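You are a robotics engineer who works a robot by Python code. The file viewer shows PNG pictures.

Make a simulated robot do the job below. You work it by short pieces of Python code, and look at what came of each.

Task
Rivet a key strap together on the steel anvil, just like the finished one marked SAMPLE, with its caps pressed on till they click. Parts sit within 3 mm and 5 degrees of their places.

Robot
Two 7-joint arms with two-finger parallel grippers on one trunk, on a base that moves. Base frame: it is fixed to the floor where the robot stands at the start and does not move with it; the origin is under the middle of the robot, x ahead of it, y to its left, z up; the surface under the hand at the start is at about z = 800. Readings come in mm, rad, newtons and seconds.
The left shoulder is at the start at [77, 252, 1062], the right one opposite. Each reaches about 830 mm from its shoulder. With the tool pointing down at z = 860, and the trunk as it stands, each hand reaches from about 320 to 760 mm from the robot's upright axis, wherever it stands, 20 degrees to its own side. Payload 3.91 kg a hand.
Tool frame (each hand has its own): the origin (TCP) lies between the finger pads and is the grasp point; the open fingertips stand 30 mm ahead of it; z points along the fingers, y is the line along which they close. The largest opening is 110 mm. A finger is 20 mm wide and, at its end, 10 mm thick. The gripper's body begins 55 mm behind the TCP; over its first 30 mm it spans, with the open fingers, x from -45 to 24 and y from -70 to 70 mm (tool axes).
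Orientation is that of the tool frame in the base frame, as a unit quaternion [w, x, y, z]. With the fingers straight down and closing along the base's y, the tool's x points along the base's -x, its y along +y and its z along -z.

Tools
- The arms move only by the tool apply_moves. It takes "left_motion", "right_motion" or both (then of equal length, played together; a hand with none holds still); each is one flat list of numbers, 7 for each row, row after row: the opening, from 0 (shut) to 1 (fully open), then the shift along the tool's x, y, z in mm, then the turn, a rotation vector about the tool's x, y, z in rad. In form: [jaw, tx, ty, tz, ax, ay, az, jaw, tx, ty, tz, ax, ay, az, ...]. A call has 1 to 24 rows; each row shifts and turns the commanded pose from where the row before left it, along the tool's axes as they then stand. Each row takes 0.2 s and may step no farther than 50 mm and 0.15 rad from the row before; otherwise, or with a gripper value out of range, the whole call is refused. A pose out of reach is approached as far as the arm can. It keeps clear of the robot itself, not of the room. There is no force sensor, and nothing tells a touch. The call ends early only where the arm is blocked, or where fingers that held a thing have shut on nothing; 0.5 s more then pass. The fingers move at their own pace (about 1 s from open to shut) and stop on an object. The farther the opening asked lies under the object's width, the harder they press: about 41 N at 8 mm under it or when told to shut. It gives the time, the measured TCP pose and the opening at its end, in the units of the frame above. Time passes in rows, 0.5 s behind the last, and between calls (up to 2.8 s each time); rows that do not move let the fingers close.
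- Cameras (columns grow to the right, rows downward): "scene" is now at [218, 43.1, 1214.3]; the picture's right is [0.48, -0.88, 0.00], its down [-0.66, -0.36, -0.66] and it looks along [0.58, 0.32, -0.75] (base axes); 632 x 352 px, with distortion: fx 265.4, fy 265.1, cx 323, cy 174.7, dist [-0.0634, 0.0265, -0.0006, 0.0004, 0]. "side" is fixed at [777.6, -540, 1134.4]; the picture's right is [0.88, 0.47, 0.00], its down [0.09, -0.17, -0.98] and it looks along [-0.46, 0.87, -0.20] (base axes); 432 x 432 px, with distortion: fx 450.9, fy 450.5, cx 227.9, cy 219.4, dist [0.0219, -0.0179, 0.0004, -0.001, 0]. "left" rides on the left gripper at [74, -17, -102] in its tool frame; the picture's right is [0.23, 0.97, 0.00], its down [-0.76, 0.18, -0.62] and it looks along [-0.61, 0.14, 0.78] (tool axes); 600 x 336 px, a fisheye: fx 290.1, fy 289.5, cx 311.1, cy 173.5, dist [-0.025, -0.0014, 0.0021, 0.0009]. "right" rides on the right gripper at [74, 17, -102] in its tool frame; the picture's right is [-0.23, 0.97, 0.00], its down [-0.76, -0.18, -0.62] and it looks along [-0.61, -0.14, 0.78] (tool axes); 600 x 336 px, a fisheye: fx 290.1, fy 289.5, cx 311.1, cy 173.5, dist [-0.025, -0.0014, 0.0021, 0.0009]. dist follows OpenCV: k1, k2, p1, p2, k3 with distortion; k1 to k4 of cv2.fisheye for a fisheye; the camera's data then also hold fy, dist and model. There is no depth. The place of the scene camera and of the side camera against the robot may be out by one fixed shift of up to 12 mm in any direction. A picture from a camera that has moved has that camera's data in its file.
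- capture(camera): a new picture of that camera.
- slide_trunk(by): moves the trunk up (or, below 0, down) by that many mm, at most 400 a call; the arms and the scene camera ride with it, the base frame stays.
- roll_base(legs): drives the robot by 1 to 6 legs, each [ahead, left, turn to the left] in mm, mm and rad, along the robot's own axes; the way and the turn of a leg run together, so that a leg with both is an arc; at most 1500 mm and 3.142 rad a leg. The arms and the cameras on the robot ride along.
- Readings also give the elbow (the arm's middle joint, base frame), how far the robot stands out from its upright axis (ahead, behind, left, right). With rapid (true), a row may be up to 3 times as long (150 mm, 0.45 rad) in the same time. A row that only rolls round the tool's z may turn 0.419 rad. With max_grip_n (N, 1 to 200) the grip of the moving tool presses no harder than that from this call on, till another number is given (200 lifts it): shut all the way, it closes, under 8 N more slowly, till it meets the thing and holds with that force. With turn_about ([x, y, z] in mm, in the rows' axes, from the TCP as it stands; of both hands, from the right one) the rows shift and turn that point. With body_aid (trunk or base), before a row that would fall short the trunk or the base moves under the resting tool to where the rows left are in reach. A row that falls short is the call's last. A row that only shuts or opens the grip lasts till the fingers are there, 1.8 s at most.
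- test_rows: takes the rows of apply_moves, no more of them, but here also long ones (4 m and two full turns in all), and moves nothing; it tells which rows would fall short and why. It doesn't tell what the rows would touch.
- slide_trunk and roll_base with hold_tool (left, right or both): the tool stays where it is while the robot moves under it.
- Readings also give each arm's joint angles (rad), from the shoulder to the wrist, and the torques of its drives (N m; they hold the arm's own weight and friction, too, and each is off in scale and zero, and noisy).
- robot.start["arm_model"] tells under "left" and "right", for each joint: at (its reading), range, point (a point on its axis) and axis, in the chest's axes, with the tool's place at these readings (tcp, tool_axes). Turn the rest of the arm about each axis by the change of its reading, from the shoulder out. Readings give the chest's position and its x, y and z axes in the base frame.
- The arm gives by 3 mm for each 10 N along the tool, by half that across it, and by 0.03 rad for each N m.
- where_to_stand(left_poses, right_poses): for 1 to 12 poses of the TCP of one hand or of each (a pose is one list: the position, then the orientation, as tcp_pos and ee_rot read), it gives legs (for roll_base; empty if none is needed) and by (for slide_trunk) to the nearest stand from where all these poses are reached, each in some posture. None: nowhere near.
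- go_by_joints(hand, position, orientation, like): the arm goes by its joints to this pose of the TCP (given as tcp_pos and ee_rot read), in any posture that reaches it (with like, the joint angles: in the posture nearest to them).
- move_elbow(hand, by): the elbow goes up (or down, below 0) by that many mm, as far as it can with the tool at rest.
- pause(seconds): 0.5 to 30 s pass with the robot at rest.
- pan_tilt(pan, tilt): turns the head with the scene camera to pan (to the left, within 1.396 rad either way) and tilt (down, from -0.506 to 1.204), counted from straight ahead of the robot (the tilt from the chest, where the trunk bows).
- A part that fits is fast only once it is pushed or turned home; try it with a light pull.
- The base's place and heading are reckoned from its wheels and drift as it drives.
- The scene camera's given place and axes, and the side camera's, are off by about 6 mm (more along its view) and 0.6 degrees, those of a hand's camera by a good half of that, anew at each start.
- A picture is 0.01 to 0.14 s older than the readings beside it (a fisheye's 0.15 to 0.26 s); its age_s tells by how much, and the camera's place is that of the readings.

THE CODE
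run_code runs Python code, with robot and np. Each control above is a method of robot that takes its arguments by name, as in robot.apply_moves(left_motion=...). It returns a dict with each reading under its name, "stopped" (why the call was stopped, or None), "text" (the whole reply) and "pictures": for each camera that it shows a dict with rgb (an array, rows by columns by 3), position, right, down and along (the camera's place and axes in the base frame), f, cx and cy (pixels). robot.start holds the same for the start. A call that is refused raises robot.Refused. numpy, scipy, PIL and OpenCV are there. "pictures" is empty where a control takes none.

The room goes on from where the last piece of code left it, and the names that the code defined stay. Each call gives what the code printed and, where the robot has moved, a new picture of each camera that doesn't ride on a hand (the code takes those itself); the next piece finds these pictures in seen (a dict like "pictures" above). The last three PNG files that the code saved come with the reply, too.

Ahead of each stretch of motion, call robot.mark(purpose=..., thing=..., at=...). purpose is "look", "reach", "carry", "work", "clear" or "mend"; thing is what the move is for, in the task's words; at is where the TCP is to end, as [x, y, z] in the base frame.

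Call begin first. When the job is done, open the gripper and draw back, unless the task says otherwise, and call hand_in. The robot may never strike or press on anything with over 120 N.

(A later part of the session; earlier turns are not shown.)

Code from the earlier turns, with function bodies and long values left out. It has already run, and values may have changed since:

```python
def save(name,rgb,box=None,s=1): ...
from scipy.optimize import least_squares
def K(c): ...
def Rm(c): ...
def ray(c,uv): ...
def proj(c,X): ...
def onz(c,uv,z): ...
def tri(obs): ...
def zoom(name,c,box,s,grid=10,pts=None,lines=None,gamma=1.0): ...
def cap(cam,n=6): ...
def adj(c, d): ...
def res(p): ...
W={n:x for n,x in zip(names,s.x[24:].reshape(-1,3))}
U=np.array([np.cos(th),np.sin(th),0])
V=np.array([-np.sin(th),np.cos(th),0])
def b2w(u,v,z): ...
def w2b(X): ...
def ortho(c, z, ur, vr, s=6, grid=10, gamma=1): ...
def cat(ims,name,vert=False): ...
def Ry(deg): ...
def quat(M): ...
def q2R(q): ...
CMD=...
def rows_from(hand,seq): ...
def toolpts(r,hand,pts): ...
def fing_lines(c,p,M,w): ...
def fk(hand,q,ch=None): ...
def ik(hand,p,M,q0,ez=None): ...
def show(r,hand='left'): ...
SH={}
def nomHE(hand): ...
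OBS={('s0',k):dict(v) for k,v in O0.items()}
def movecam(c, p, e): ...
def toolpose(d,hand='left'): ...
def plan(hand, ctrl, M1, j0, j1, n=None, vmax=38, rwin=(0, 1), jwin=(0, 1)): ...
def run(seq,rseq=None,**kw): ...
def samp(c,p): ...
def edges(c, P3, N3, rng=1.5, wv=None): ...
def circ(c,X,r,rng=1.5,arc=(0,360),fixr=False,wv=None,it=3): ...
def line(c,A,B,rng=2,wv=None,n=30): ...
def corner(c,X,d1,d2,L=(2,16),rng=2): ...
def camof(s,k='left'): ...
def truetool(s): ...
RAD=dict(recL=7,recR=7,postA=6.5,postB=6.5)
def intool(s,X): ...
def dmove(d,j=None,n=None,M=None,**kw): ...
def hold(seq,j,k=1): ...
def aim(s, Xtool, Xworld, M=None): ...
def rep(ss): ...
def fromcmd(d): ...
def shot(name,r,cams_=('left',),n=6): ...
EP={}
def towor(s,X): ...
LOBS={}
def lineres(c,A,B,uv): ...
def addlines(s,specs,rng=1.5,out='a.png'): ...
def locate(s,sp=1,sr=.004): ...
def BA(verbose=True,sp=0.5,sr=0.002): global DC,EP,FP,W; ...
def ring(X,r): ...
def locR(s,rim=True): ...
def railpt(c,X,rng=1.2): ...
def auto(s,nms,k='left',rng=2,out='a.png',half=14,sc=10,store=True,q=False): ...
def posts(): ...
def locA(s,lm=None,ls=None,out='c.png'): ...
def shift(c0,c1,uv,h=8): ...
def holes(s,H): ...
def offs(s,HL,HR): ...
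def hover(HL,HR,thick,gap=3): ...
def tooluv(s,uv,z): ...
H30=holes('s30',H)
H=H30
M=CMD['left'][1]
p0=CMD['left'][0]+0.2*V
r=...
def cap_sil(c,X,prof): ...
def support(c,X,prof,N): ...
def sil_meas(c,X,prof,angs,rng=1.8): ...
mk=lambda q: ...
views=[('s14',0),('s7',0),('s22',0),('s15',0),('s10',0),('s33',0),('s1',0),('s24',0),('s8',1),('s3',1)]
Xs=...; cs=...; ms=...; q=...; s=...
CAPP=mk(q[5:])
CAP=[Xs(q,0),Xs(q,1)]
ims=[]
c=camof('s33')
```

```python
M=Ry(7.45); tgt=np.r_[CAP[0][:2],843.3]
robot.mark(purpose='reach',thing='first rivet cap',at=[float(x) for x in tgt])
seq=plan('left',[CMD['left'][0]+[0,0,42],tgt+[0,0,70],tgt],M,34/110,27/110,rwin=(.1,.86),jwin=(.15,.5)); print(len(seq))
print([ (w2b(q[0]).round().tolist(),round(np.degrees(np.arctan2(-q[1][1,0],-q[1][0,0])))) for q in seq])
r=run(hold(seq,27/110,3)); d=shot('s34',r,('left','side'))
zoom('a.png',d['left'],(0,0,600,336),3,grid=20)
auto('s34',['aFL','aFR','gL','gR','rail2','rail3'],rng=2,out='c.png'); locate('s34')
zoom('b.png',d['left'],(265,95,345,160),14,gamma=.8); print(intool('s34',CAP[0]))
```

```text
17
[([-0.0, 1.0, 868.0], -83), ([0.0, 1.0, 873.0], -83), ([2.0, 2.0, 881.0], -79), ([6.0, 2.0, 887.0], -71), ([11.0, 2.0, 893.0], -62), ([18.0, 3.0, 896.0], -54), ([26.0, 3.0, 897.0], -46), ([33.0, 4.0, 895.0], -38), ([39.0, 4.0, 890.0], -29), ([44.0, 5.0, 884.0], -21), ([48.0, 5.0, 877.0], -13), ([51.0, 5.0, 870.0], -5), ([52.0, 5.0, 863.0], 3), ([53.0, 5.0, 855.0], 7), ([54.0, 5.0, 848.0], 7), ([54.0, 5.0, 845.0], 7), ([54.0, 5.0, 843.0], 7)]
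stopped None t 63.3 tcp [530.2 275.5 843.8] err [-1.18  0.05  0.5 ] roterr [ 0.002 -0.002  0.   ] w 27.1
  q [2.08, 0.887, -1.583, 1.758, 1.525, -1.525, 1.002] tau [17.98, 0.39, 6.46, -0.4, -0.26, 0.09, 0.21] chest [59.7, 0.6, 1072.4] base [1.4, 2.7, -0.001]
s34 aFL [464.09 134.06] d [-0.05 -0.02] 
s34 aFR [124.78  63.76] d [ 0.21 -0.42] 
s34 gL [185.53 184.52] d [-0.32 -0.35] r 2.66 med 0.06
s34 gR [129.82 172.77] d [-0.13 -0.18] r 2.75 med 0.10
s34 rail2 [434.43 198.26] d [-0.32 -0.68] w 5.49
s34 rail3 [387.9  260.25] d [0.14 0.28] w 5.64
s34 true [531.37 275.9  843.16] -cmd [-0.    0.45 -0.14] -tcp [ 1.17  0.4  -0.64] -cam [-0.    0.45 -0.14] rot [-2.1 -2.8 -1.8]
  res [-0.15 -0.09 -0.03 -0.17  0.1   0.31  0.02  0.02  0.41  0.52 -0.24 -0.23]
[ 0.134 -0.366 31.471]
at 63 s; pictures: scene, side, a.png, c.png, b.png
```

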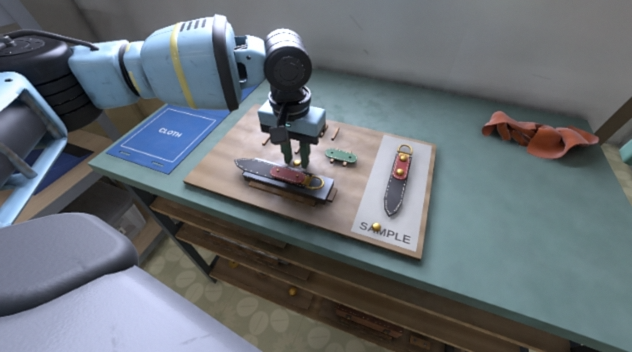

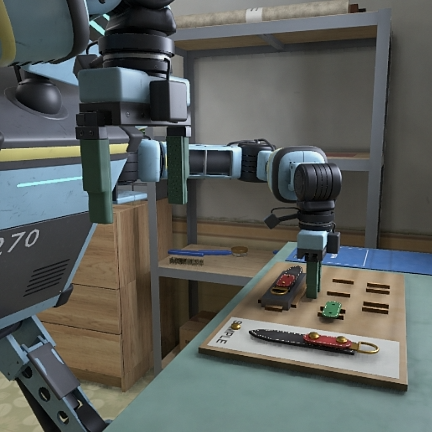

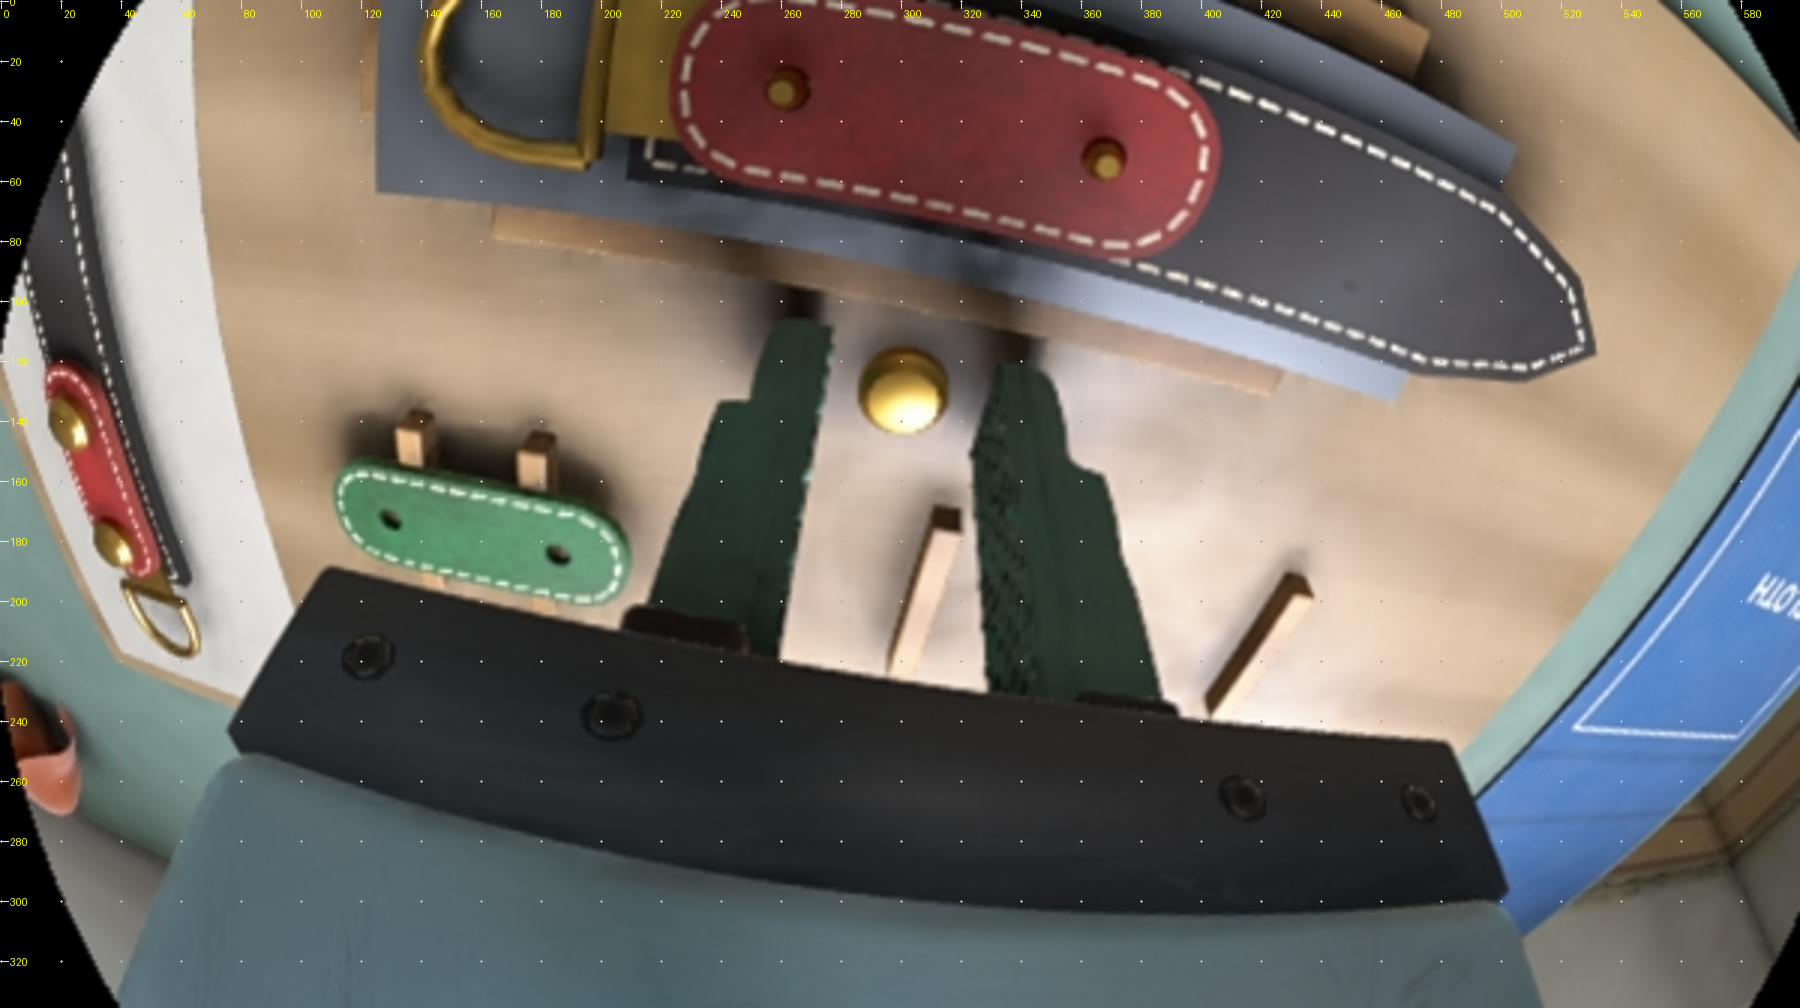

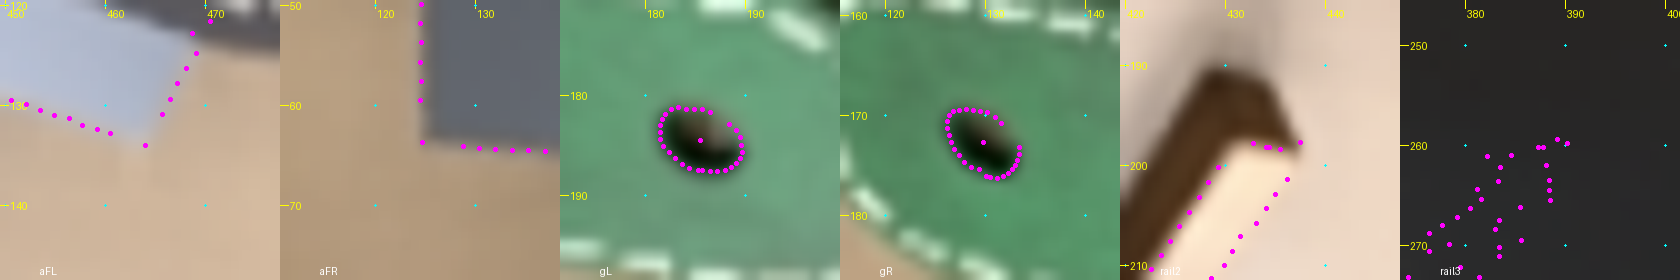

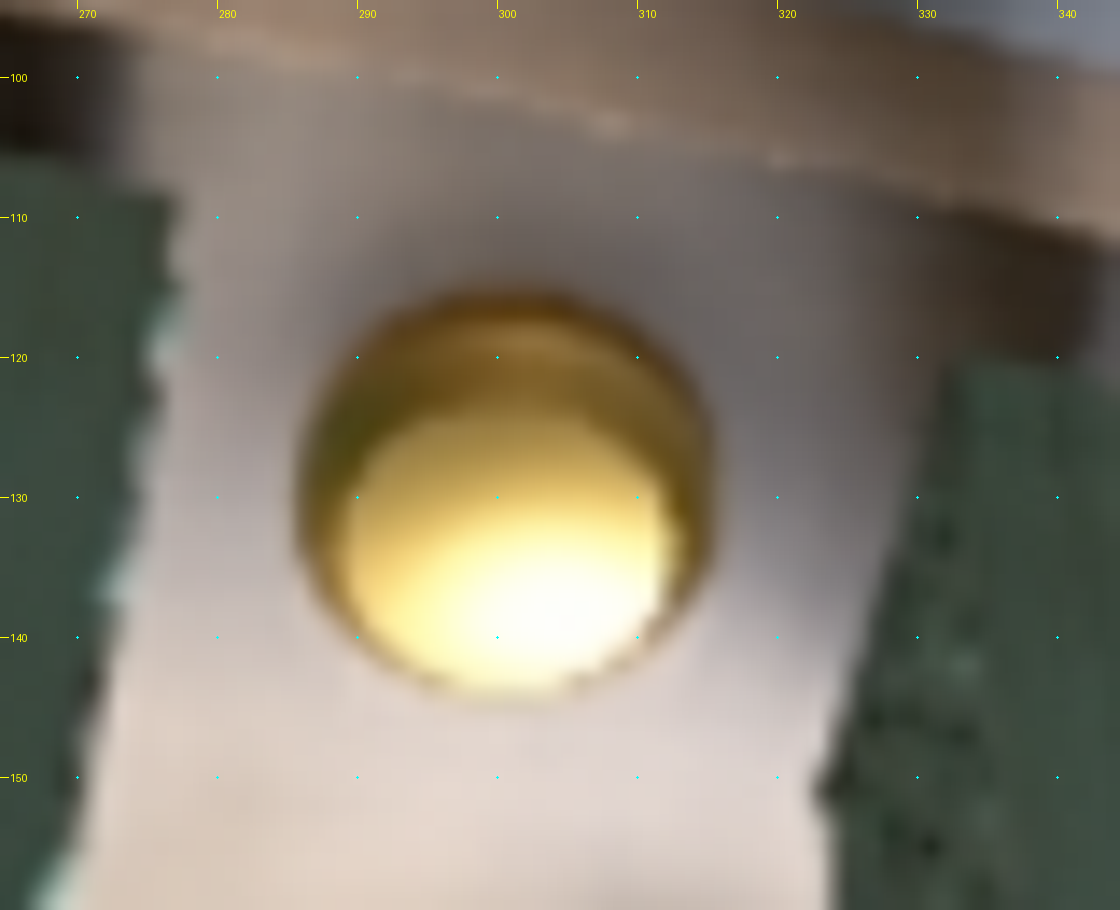

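```python
OBS[('s34','left')].pop('rail3'); locate('s34')
M=CMD['left'][1]; p0=CMD['left'][0]
r=run(hold([(p0+M@np.array([0,-.3,1.4]),M,22/110)],0),max_grip_n=40); d=shot('s35',r,('left','side'))
pl,pr=posts(); W['tipL']=pl+[0,0,13.5]; W['tipR']=pr+[0,0,13.5]; RAD.update(tipL=1.55,tipR=1.55)
ims=[]
for s_ in ('s34','s35'):
    auto(s_,['aFL','aFR','gL','gR','rail2','rail1'],rng=1.6,out=None,q=True); locate(s_); auto(s_,['aNL','pFR'],rng=1.2,out=None,q=True)
for s_ in ('s33','s34','s35'):
    c=camof(s_)
    for n in ('tipL','tipR'):
        X,r_,E,m=circ(c,W[n],1.55,.7,wv=(0,-1,0),fixr=s_=='s33'); OBS[(s_,'left')][n]=tuple(proj(c,X)); print(s_,n,X-W[n],r_,m)
        u,v=proj(c,X).round().astype(int); ims.append(zoom(None,c,(u-10,v-10,u+10,v+10),14,pts=proj(c,E[::2])))
cat(ims,'c.png')
BA(); rep(['s33','s34','s35']); print(W['tipL']-posts()[0],W['tipR']-posts()[1])
zoom('b.png',d['left'],(265,95,345,160),14,gamma=.8); print(intool('s34',CAP[0]),intool('s35',CAP[0]))
```

```text
s34 true [531.3  275.65 843.27] -cmd [-0.07  0.2  -0.03] -tcp [ 1.1   0.15 -0.53] -cam [-0.07  0.2  -0.03] rot [ 2.5 -6.4 -0. ]
  res [-0.25 -0.03 -0.07 -0.11  0.21  0.16 -0.02 -0.06  0.12  0.09]
stopped None t 64.0 tcp [530.7 275.1 841.8] err [-0.72 -0.05 -0.1 ] roterr [ 0.    -0.002  0.   ] w 14.7
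  q [2.077, 0.885, -1.583, 1.754, 1.524, -1.522, 1.004] tau [17.87, 0.04, 6.11, -0.02, -0.22, 0.04, 0.17] chest [59.6, 0.6, 1072.4] base [1.4, 2.7, -0.001]
s34 true [531.24 275.84 843.33] -cmd [-0.13  0.39  0.03] -tcp [ 1.04  0.34 -0.47] -cam [-0.13  0.39  0.03] rot [ 0.8 -6.1 -0.9]
  res [-0.47 -0.11 -0.15 -0.07  0.11  0.09 -0.   -0.12  0.    0.18  0.69  0.06]
s35 true [531.67 275.08 841.81] -cmd [ 0.25 -0.08 -0.09] -tcp [ 0.97 -0.02  0.01] -cam [ 0.25 -0.08 -0.09] rot [-1.1 -3.9 -0.9]
  res [-0.44  0.02 -0.11 -0.09 -0.05  0.22  0.1   0.    0.02  0.22  1.12 -1.29]
s33 tipL [0.063 0.33  0.   ] 1.55 0.13298690738744257
s33 tipR [ 0.112 -0.107  0.   ] 1.55 0.11871835917787465
s34 tipL [-0.132 -0.033  0.   ] 1.4299586781870746 0.027408563999753555
s34 tipR [-0.134  0.024  0.   ] 1.4517259612233158 0.02465179705738285
s35 tipL [-0.146  0.129  0.   ] 1.4362891296567881 0.04432307172875527
s35 tipR [-0.153  0.164  0.   ] 1.4670520891348595 0.020661249056336928
('s0', 'scene') rms 0.2 {'aFR': [0.2, -0.6], 'scF': [-0.1, 0.6]}
('s0', 'side') rms 0.23 {'aNL': [0.5, -0.4], 'bNL': [0.7, -0.1]}
('s0', 'left') rms 0.22 {'aNL': [-0.1, 0.6]}
('s0', 'right') rms 0.22 {'bNR': [-0.2, -0.8], 'pFR': [0.5, 0.0]}
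('s35', 'left') rms 0.37 {'rail1': [0.6, -1.4]}
left [ 3.401 -0.955  0.175 -0.003  0.011 -0.001] F [-0.184  0.822 -0.013]
s33 true [478.32 264.16 865.6 ] -cmd [ 0.14 -0.21 -0.47] -tcp [-1.48  0.06 -0.8 ] -cam [ 0.14 -0.21 -0.47] rot [ 0.8 -3.   2.1]
s34 true [531.25 275.78 843.43] -cmd [-0.13  0.33  0.13] -tcp [ 1.05  0.28 -0.37] -cam [-0.13  0.33  0.13] rot [-0.1 -1.9 -0.2]
s35 true [531.68 274.91 841.91] -cmd [ 0.27 -0.24  0.01] -tcp [ 0.98 -0.19  0.11] -cam [ 0.27 -0.24  0.01] rot [-0.7  0.1 -0.3]
[ 0.057  0.155 12.758] [ 0.001 -0.104 13.253]
[-0.026 -0.334 31.74 ] [ 0.23   0.595 30.225]
at 64 s; pictures: scene, side, c.png, b.png
```

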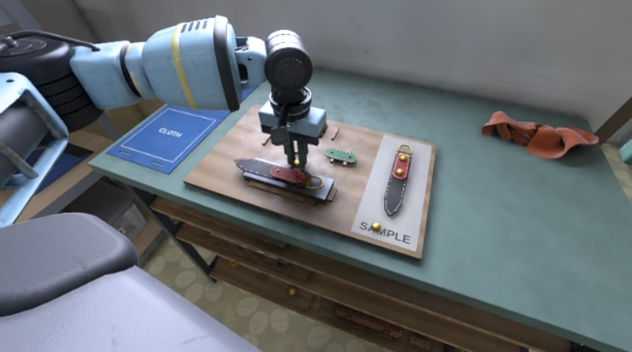

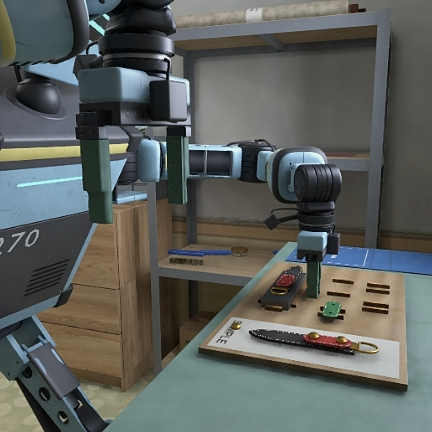

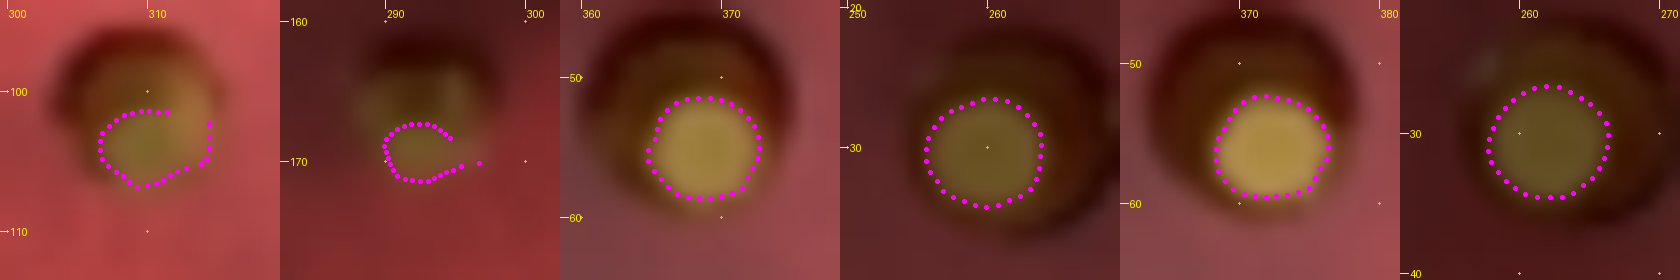

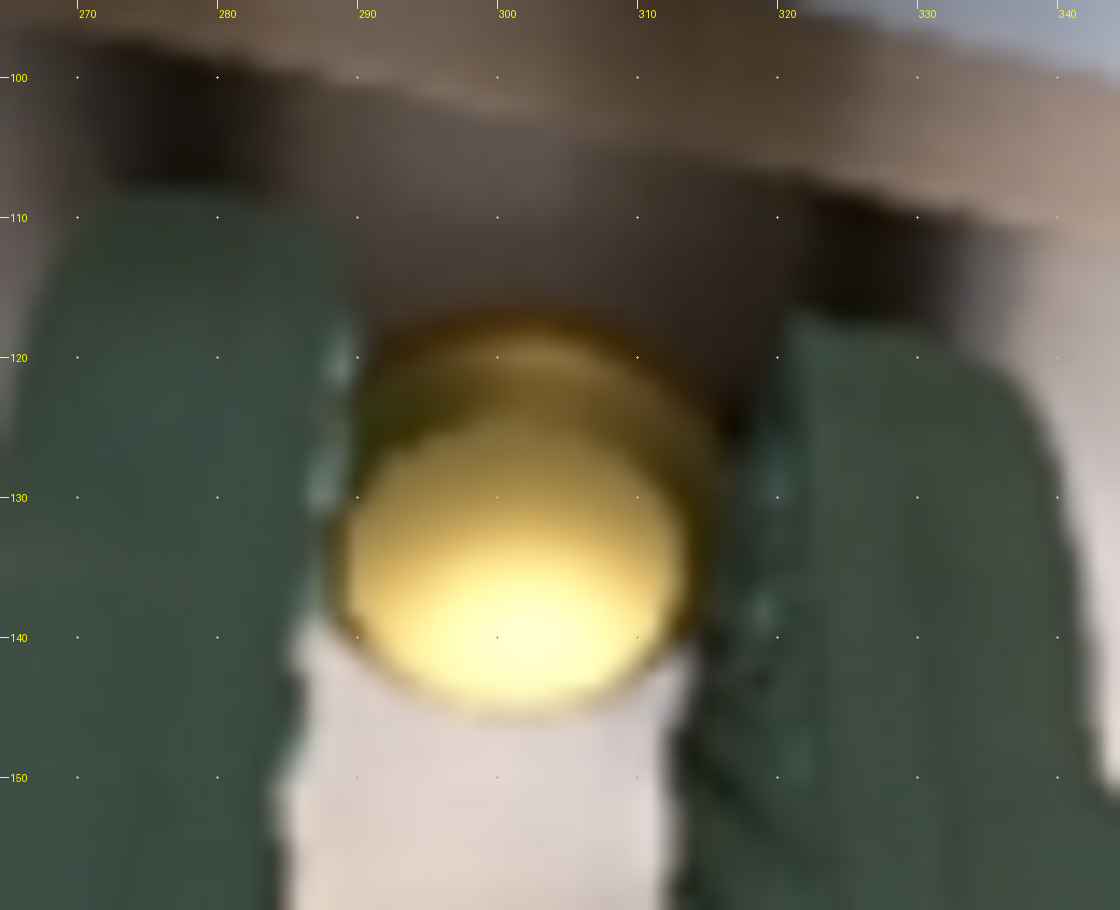

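```python
OBS[('s35','left')].pop('rail1'); locate('s35')
def capfit(s,X,angs,fixy=None):
    c=camof(s); X=np.array(X,float)
    for it in range(3):
        E,N=sil_meas(c,X,CAPP,np.radians(angs),1.6)
        q=least_squares(lambda q:support(c,np.r_[q,X[2]],CAPP,N)-(E*N).sum(1),X[:2],loss='cauchy',f_scale=.3); X[:2]=q.x
    return X,E,np.median(np.abs(q.fun))
X,E,m=capfit('s34',CAP[0],np.arange(0,360,6)); print(X-CAP[0],m,intool('s35',X))
ANG=np.r_[50:135:5,240:320:5]
X2,E2,m=capfit('s35',X,ANG); CT=intool('s35',X2); print(CT,m)
M=Ry(7.45); tgt=W['tipL'].copy(); tgt[2]=842.1+2.8; tgt=tgt-M@[CT[0],0,30.3]
robot.mark(purpose='carry',thing='first rivet cap',at=[float(x) for x in tgt-[0,0,5]])
seq=plan('left',[CMD['left'][0]+[0,0,55],tgt+[0,0,22],tgt],M,0,0,n=8)
print([ w2b(q[0]).round().tolist() for q in seq])
r=run(hold(seq,0,4)); d=shot('s36',r,('left','side'))
zoom('a.png',d['left'],(0,0,600,336),3,grid=20)
def locC(s,lm,tips,out='c.png'):
    auto(s,lm,rng=2,out=None,q=True); locate(s,sp=3); auto(s,lm,rng=1.2,out=out,q=True); c=camof(s)
    for n in tips:
        X,r_,E,m=circ(c,W[n],1.5,.7,wv=(0,-1,0),fixr=True); OBS[(s,'left')][n]=tuple(proj(c,X)); print(n,X-W[n],m)
    locate(s,sp=3)
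locC('s36',['aNL','aNR','aFL','aFR'],['tipR'])
X2,E2,m=capfit('s36',towor('s36',CT),ANG); print(intool('s36',X2),m,'tip',intool('s36',W['tipL']))
cat([zoom(None,SH['s35']['left'],(275,100,330,160),14,gamma=.8),zoom(None,d['left'],(275,100,330,160),14,gamma=.8,pts=E2)],'b.png')
```

```text
s35 true [531.7  274.88 841.95] -cmd [ 0.29 -0.27  0.05] -tcp [ 1.   -0.22  0.15] -cam [ 0.29 -0.27  0.05] rot [-0.2 -0.6 -0.4]
  res [-0.14 -0.02  0.05 -0.05  0.03  0.24  0.14  0.11 -0.03 -0.01  0.15 -0.14 -0.21 -0.2  -0.03 -0.   -0.02  0.04]
[-0.047  0.113  0.   ] 0.24970402331547348 [ 0.299  0.731 30.258]
[ 0.193 -0.512 30.259] 0.4269300275259198
[[54.0, 5.0, 846.0], [52.0, 6.0, 857.0], [46.0, 7.0, 873.0], [34.0, 11.0, 884.0], [18.0, 15.0, 889.0], [5.0, 18.0, 885.0], [1.0, 20.0, 878.0], [0.0, 20.0, 875.0]]
stopped None t 66.5 tcp [476.8 283.1 874. ] err [ 0.35  0.49 -1.2 ] roterr [ 0.002 -0.002  0.   ] w 14.7
  q [2.14, 1.016, -1.564, 1.988, 1.576, -1.58, 1.103] tau [15.84, -0.35, 6.34, -0.51, -0.31, 0.02, 0.21] chest [60.8, -0.6, 1070.5] base [1.4, 2.7, -0.001]
s36 true [476.64 282.71 874.42] -cmd [ 0.2   0.1  -0.78] -tcp [-0.16 -0.39  0.42] -cam [ 0.2   0.1  -0.78] rot [-2.9  1.7 -1.7]
  res [ 0.18  0.04 -0.05 -0.13 -0.62 -0.09  0.11  0.19]
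tipR [-0.162  0.093  0.   ] 0.05959882128851457
s36 true [476.63 282.58 874.56] -cmd [ 0.19 -0.03 -0.64] -tcp [-0.17 -0.52  0.56] -cam [ 0.19 -0.03 -0.64] rot [-1.   1.9 -0.6]
  res [ 0.02  0.05 -0.01 -0.32 -0.02 -0.15  0.1   0.11 -0.07  0.14]
[-0.837 -1.202 30.257] 0.3045102652325937 tip [ 0.308  0.076 32.727]
at 67 s; pictures: scene, side, a.png, c.png, b.png
```

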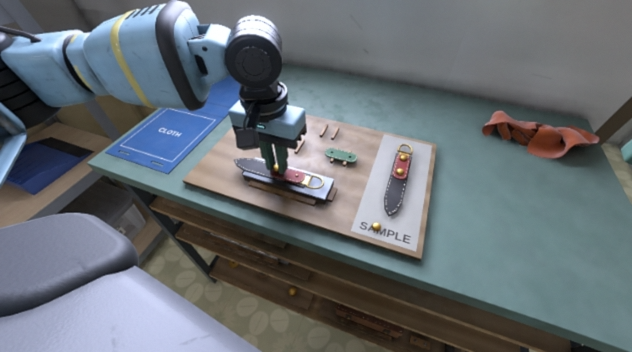

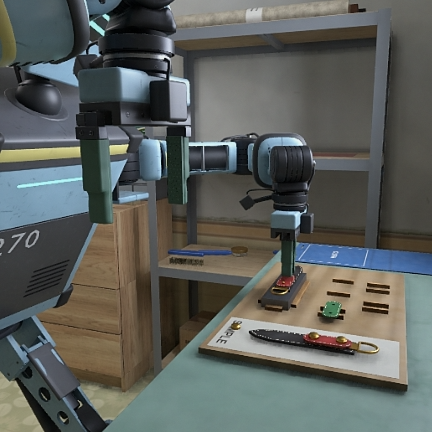

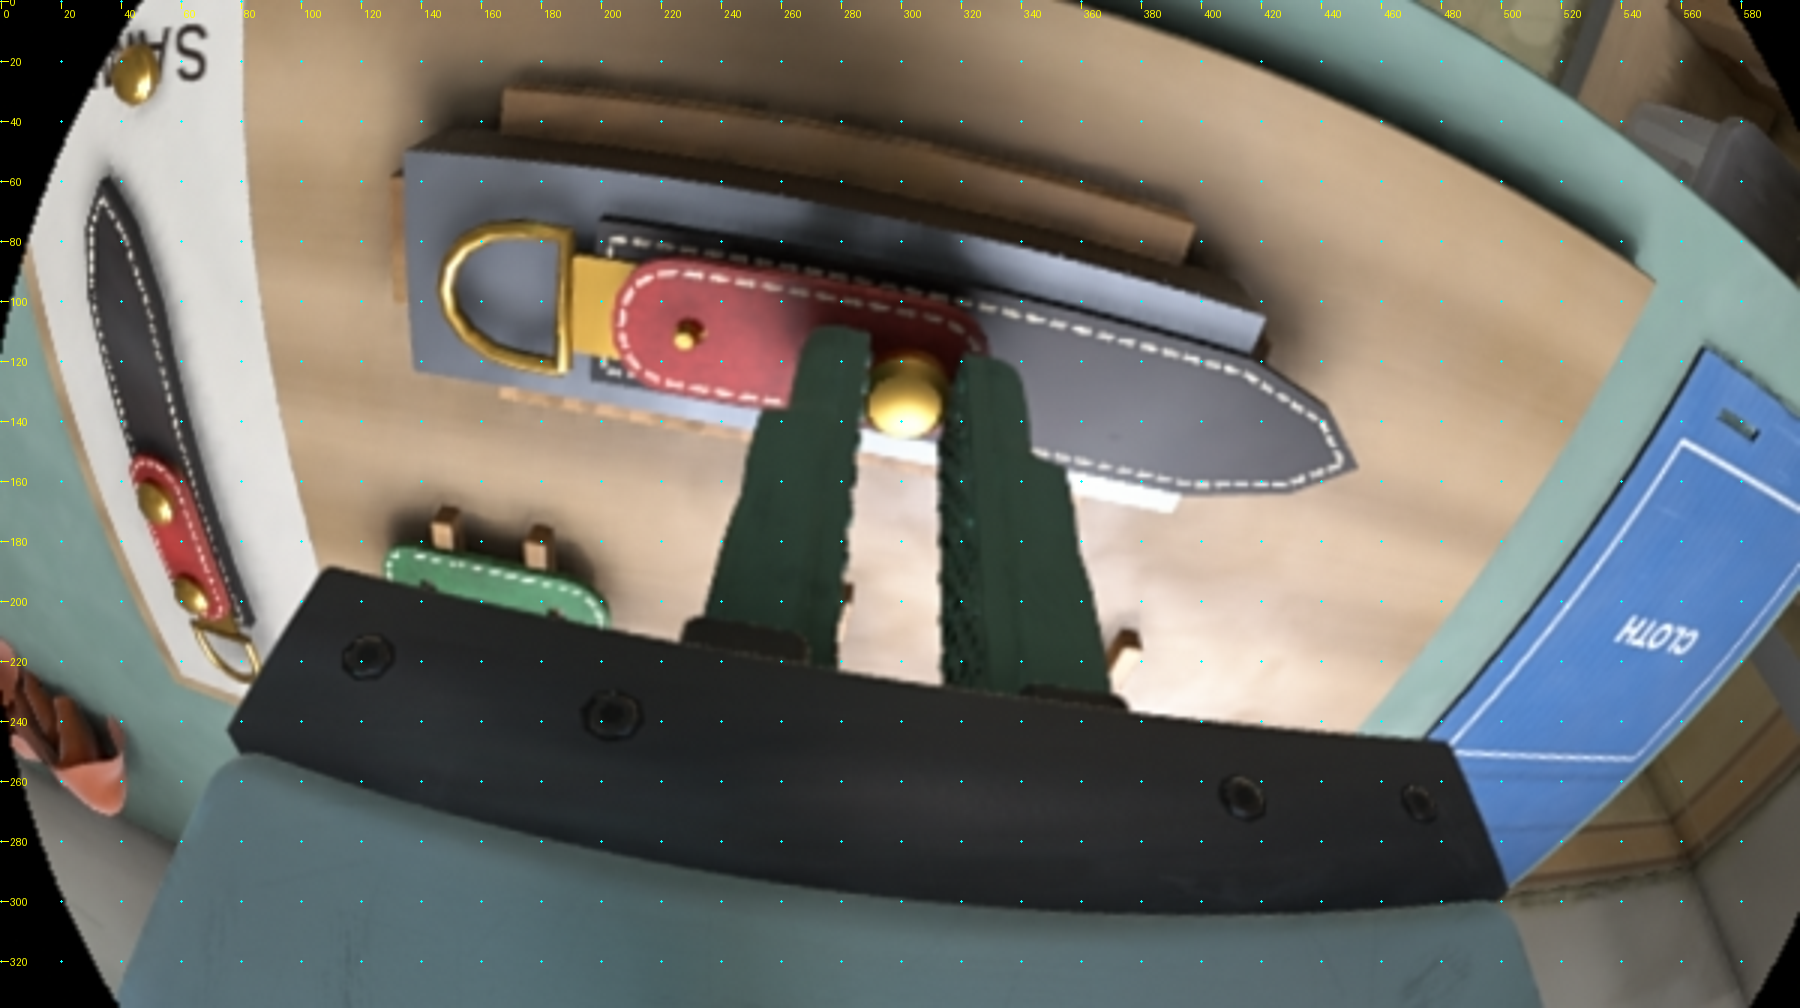

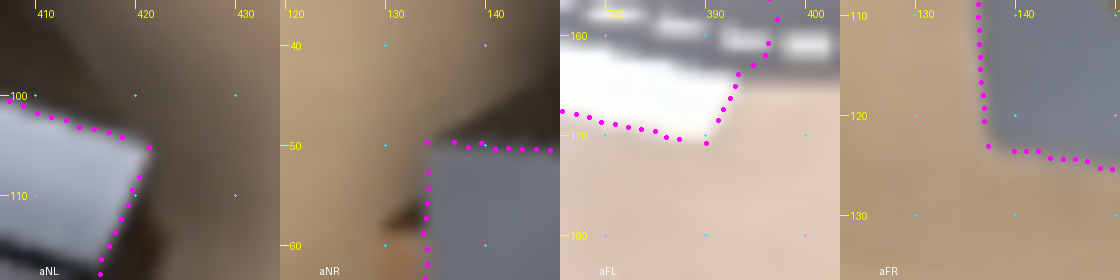

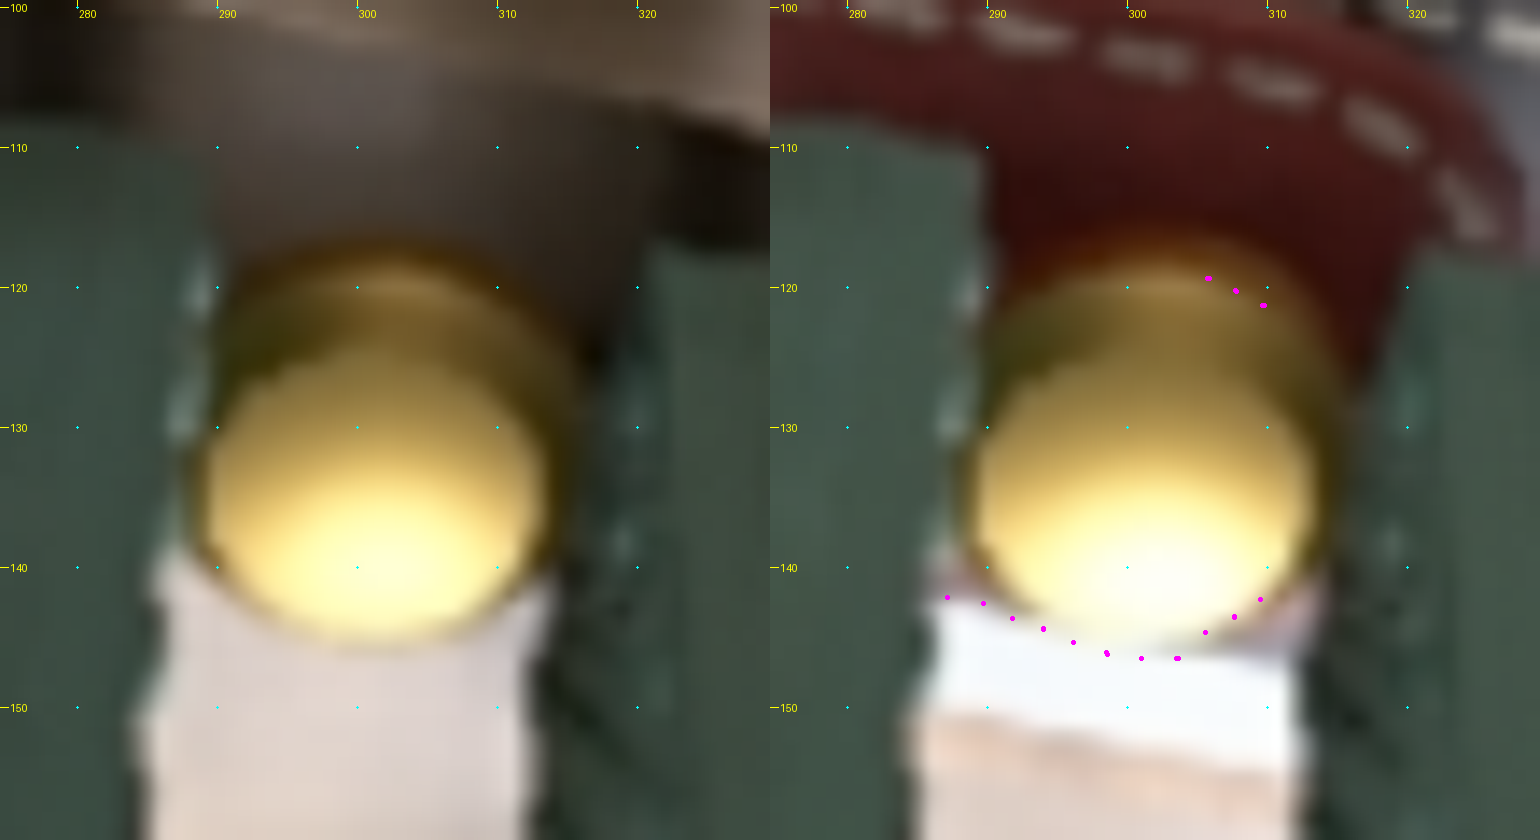

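```python
def force(r,r0):
    ch=(np.array(r['chest position']),np.array(r['chest axes']).T); p,M,pts,ax=fk('left',r['left_joint angles'],ch)
    J=np.cross(ax,(p+30*M[:,2]-pts)/1000); dt=np.array(r['left_joint torques'])-np.array(r0['left_joint torques'])
    w=1/np.array([.4,.4,.2,.25,.06,.06,.05]); return -np.linalg.lstsq(J*w[:,None],dt*w,rcond=None)[0]
robot.mark(purpose='work',thing='first rivet cap',at=[float(x) for x in CMD['left'][0]-[0,0,6]])
M=CMD['left'][1]; p0=CMD['left'][0]
r=run(hold([(p0+[0,0,-z],M,0) for z in (1.5,3,4.5,6)],0,3)); d=shot('s37',r,('left','side'))
AK=['aNL','aNR','aFL','aFR']
def status(s,ref,tips=('tipR',),tip='tipL',dz=0):
    r=SH[s]['r']; print('F',force(r,SH[ref]['r']).round(1))
    EP[s]=np.r_[np.array([0,0,np.array(r['left_tcp_pos'])[2]-SH[s]['cmd'][0][2]+dz]),0,0,0]
    locC(s,AK,tips); print('tip in tool',intool(s,W[tip]))
status('s37','s36')
cat([zoom(None,SH[s_]['left'],(265,90,340,160),11,gamma=.8) for s_ in ('s36','s37')],'b.png')
cat([zoom(None,SH[s_]['side'],(262,255,312,300),16,gamma=.8) for s_ in ('s36','s37')],'a.png')
```

```text
stopped None t 68.0 tcp [476.7 282.2 870.3] err [ 0.25 -0.41  1.1 ] roterr [ 0.002 -0.002  0.   ] w 14.7
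  q [2.131, 1.016, -1.566, 1.988, 1.567, -1.573, 1.103] tau [15.07, 0.21, 5.5, -0.68, -0.28, 0.08, 0.2] chest [60.7, -0.7, 1070.6] base [1.4, 2.7, -0.001]
F [-0.1  0.1  2.5]
s37 true [476.4  282.26 869.98] -cmd [-0.04 -0.35  0.78] -tcp [-0.3   0.06 -0.32] -cam [-0.04 -0.35  0.78] rot [ 0.6 -2.9 -1.1]
  res [-0.23  0.03  0.05 -0.03  0.36  0.01 -0.08 -0.  ]
tipR [-0.314 -0.174  0.   ] 0.038743873536914664
s37 true [476.47 282.42 870.03] -cmd [ 0.03 -0.18  0.83] -tcp [-0.23  0.22 -0.27] -cam [ 0.03 -0.18  0.83] rot [-0.8 -1.6 -1.5]
  res [-0.22 -0.05  0.06 -0.1   0.24  0.01 -0.1  -0.07  0.01  0.43]
tip in tool [ 0.236  0.209 28.189]
at 68 s; pictures: scene, side, c.png, b.png, a.png
```

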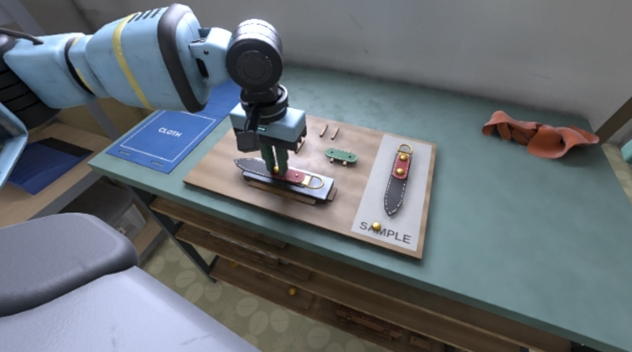

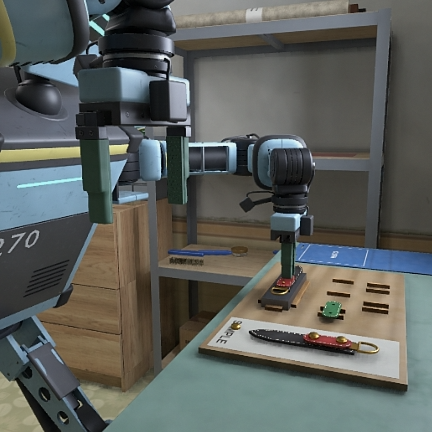

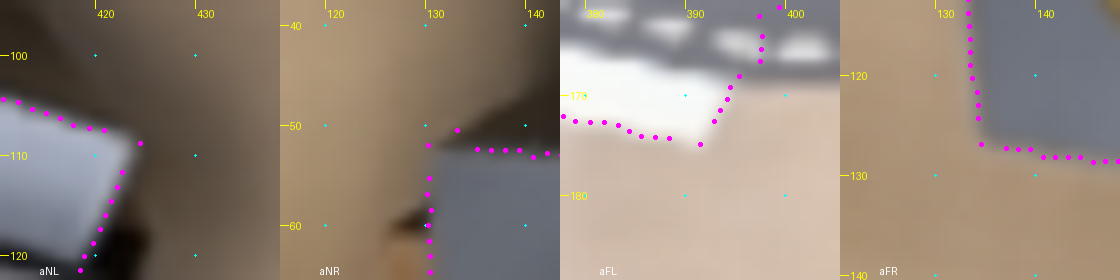

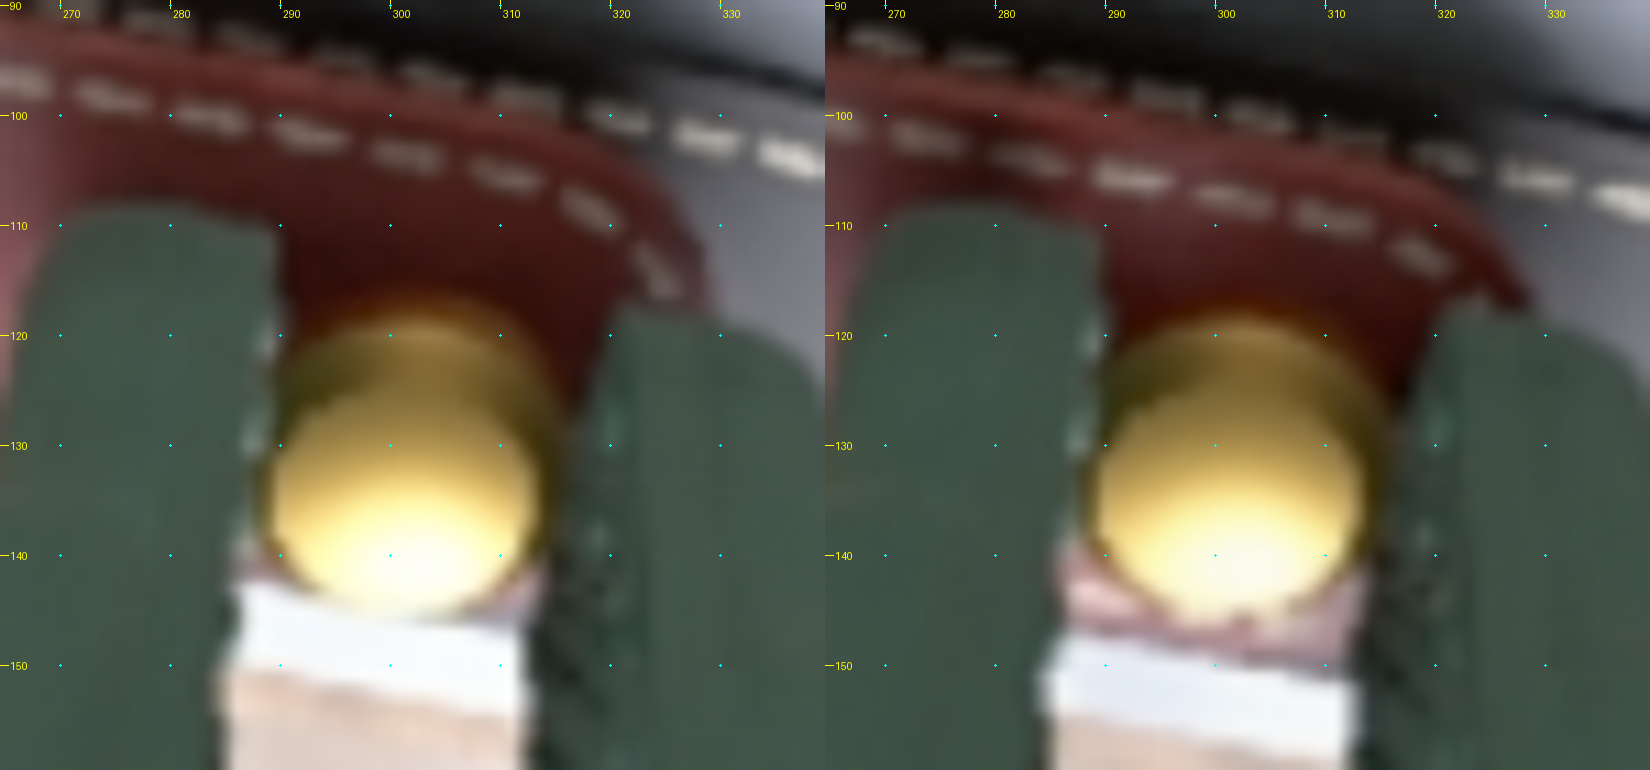

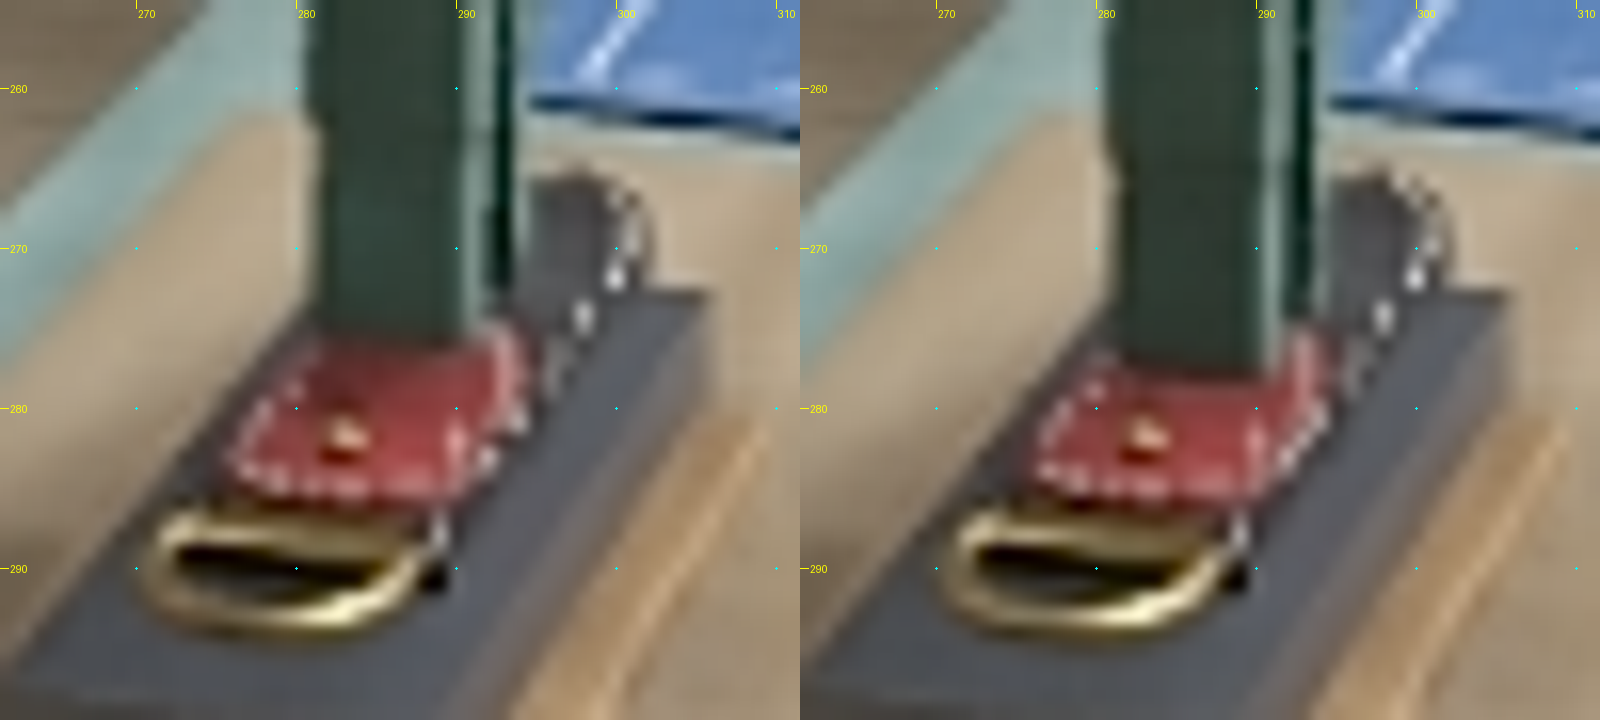

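```python
M=CMD['left'][1]; p0=CMD['left'][0]
r=run(hold([(p0+[0,0,-z],M,0) for z in (1.5,3.5,5.5,7)],0,3)); d=shot('s38',r,('left','side'))
status('s38','s36')
print(shift(SH['s37']['left'],SH['s38']['left'],(301,128),9))
cat([zoom(None,SH[s_]['left'],(265,90,340,160),11,gamma=.8) for s_ in ('s37','s38')],'b.png')
cat([zoom(None,SH[s_]['side'],(262,255,312,300),16,gamma=.8) for s_ in ('s37','s38')],'a.png')
```

```text
stopped None t 69.5 tcp [475.7 282.4 869.2] err [-0.75 -0.21  7.  ] roterr [ 0.002 -0.006  0.   ] w 14.7
  q [2.124, 1.016, -1.566, 1.988, 1.56, -1.569, 1.105] tau [10.1, -0.81, 2.18, -0.29, -0.32, 0.46, 0.22] chest [58.8, 0.5, 1072.4] base [1.4, 2.7, -0.001]
F [-1.2  1.6 14.4]
s38 true [476.72 282.39 868.27] -cmd [ 0.27 -0.22  6.07] -tcp [ 1.02 -0.01 -0.93] -cam [ 0.27 -0.22  6.07] rot [-4.3 -0.7 -2.7]
  res [ 0.2   0.01  0.06 -0.1  -0.46 -0.07 -0.04  0.22]
tipR [-0.364  0.089  0.   ] 0.07097979051179337
s38 true [476.74 282.26 868.56] -cmd [ 0.3  -0.35  6.36] -tcp [ 1.04 -0.14 -0.64] -cam [ 0.3  -0.35  6.36] rot [-1.7  0.7 -1.7]
  res [ 0.21 -0.03  0.18 -0.21 -0.21 -0.14 -0.04  0.11 -0.1   0.37]
tip in tool [ 0.42   0.427 26.719]
(array([0.1 , 0.01], dtype=float32), 0.99)
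at 70 s; pictures: scene, side, c.png, b.png, a.png
```

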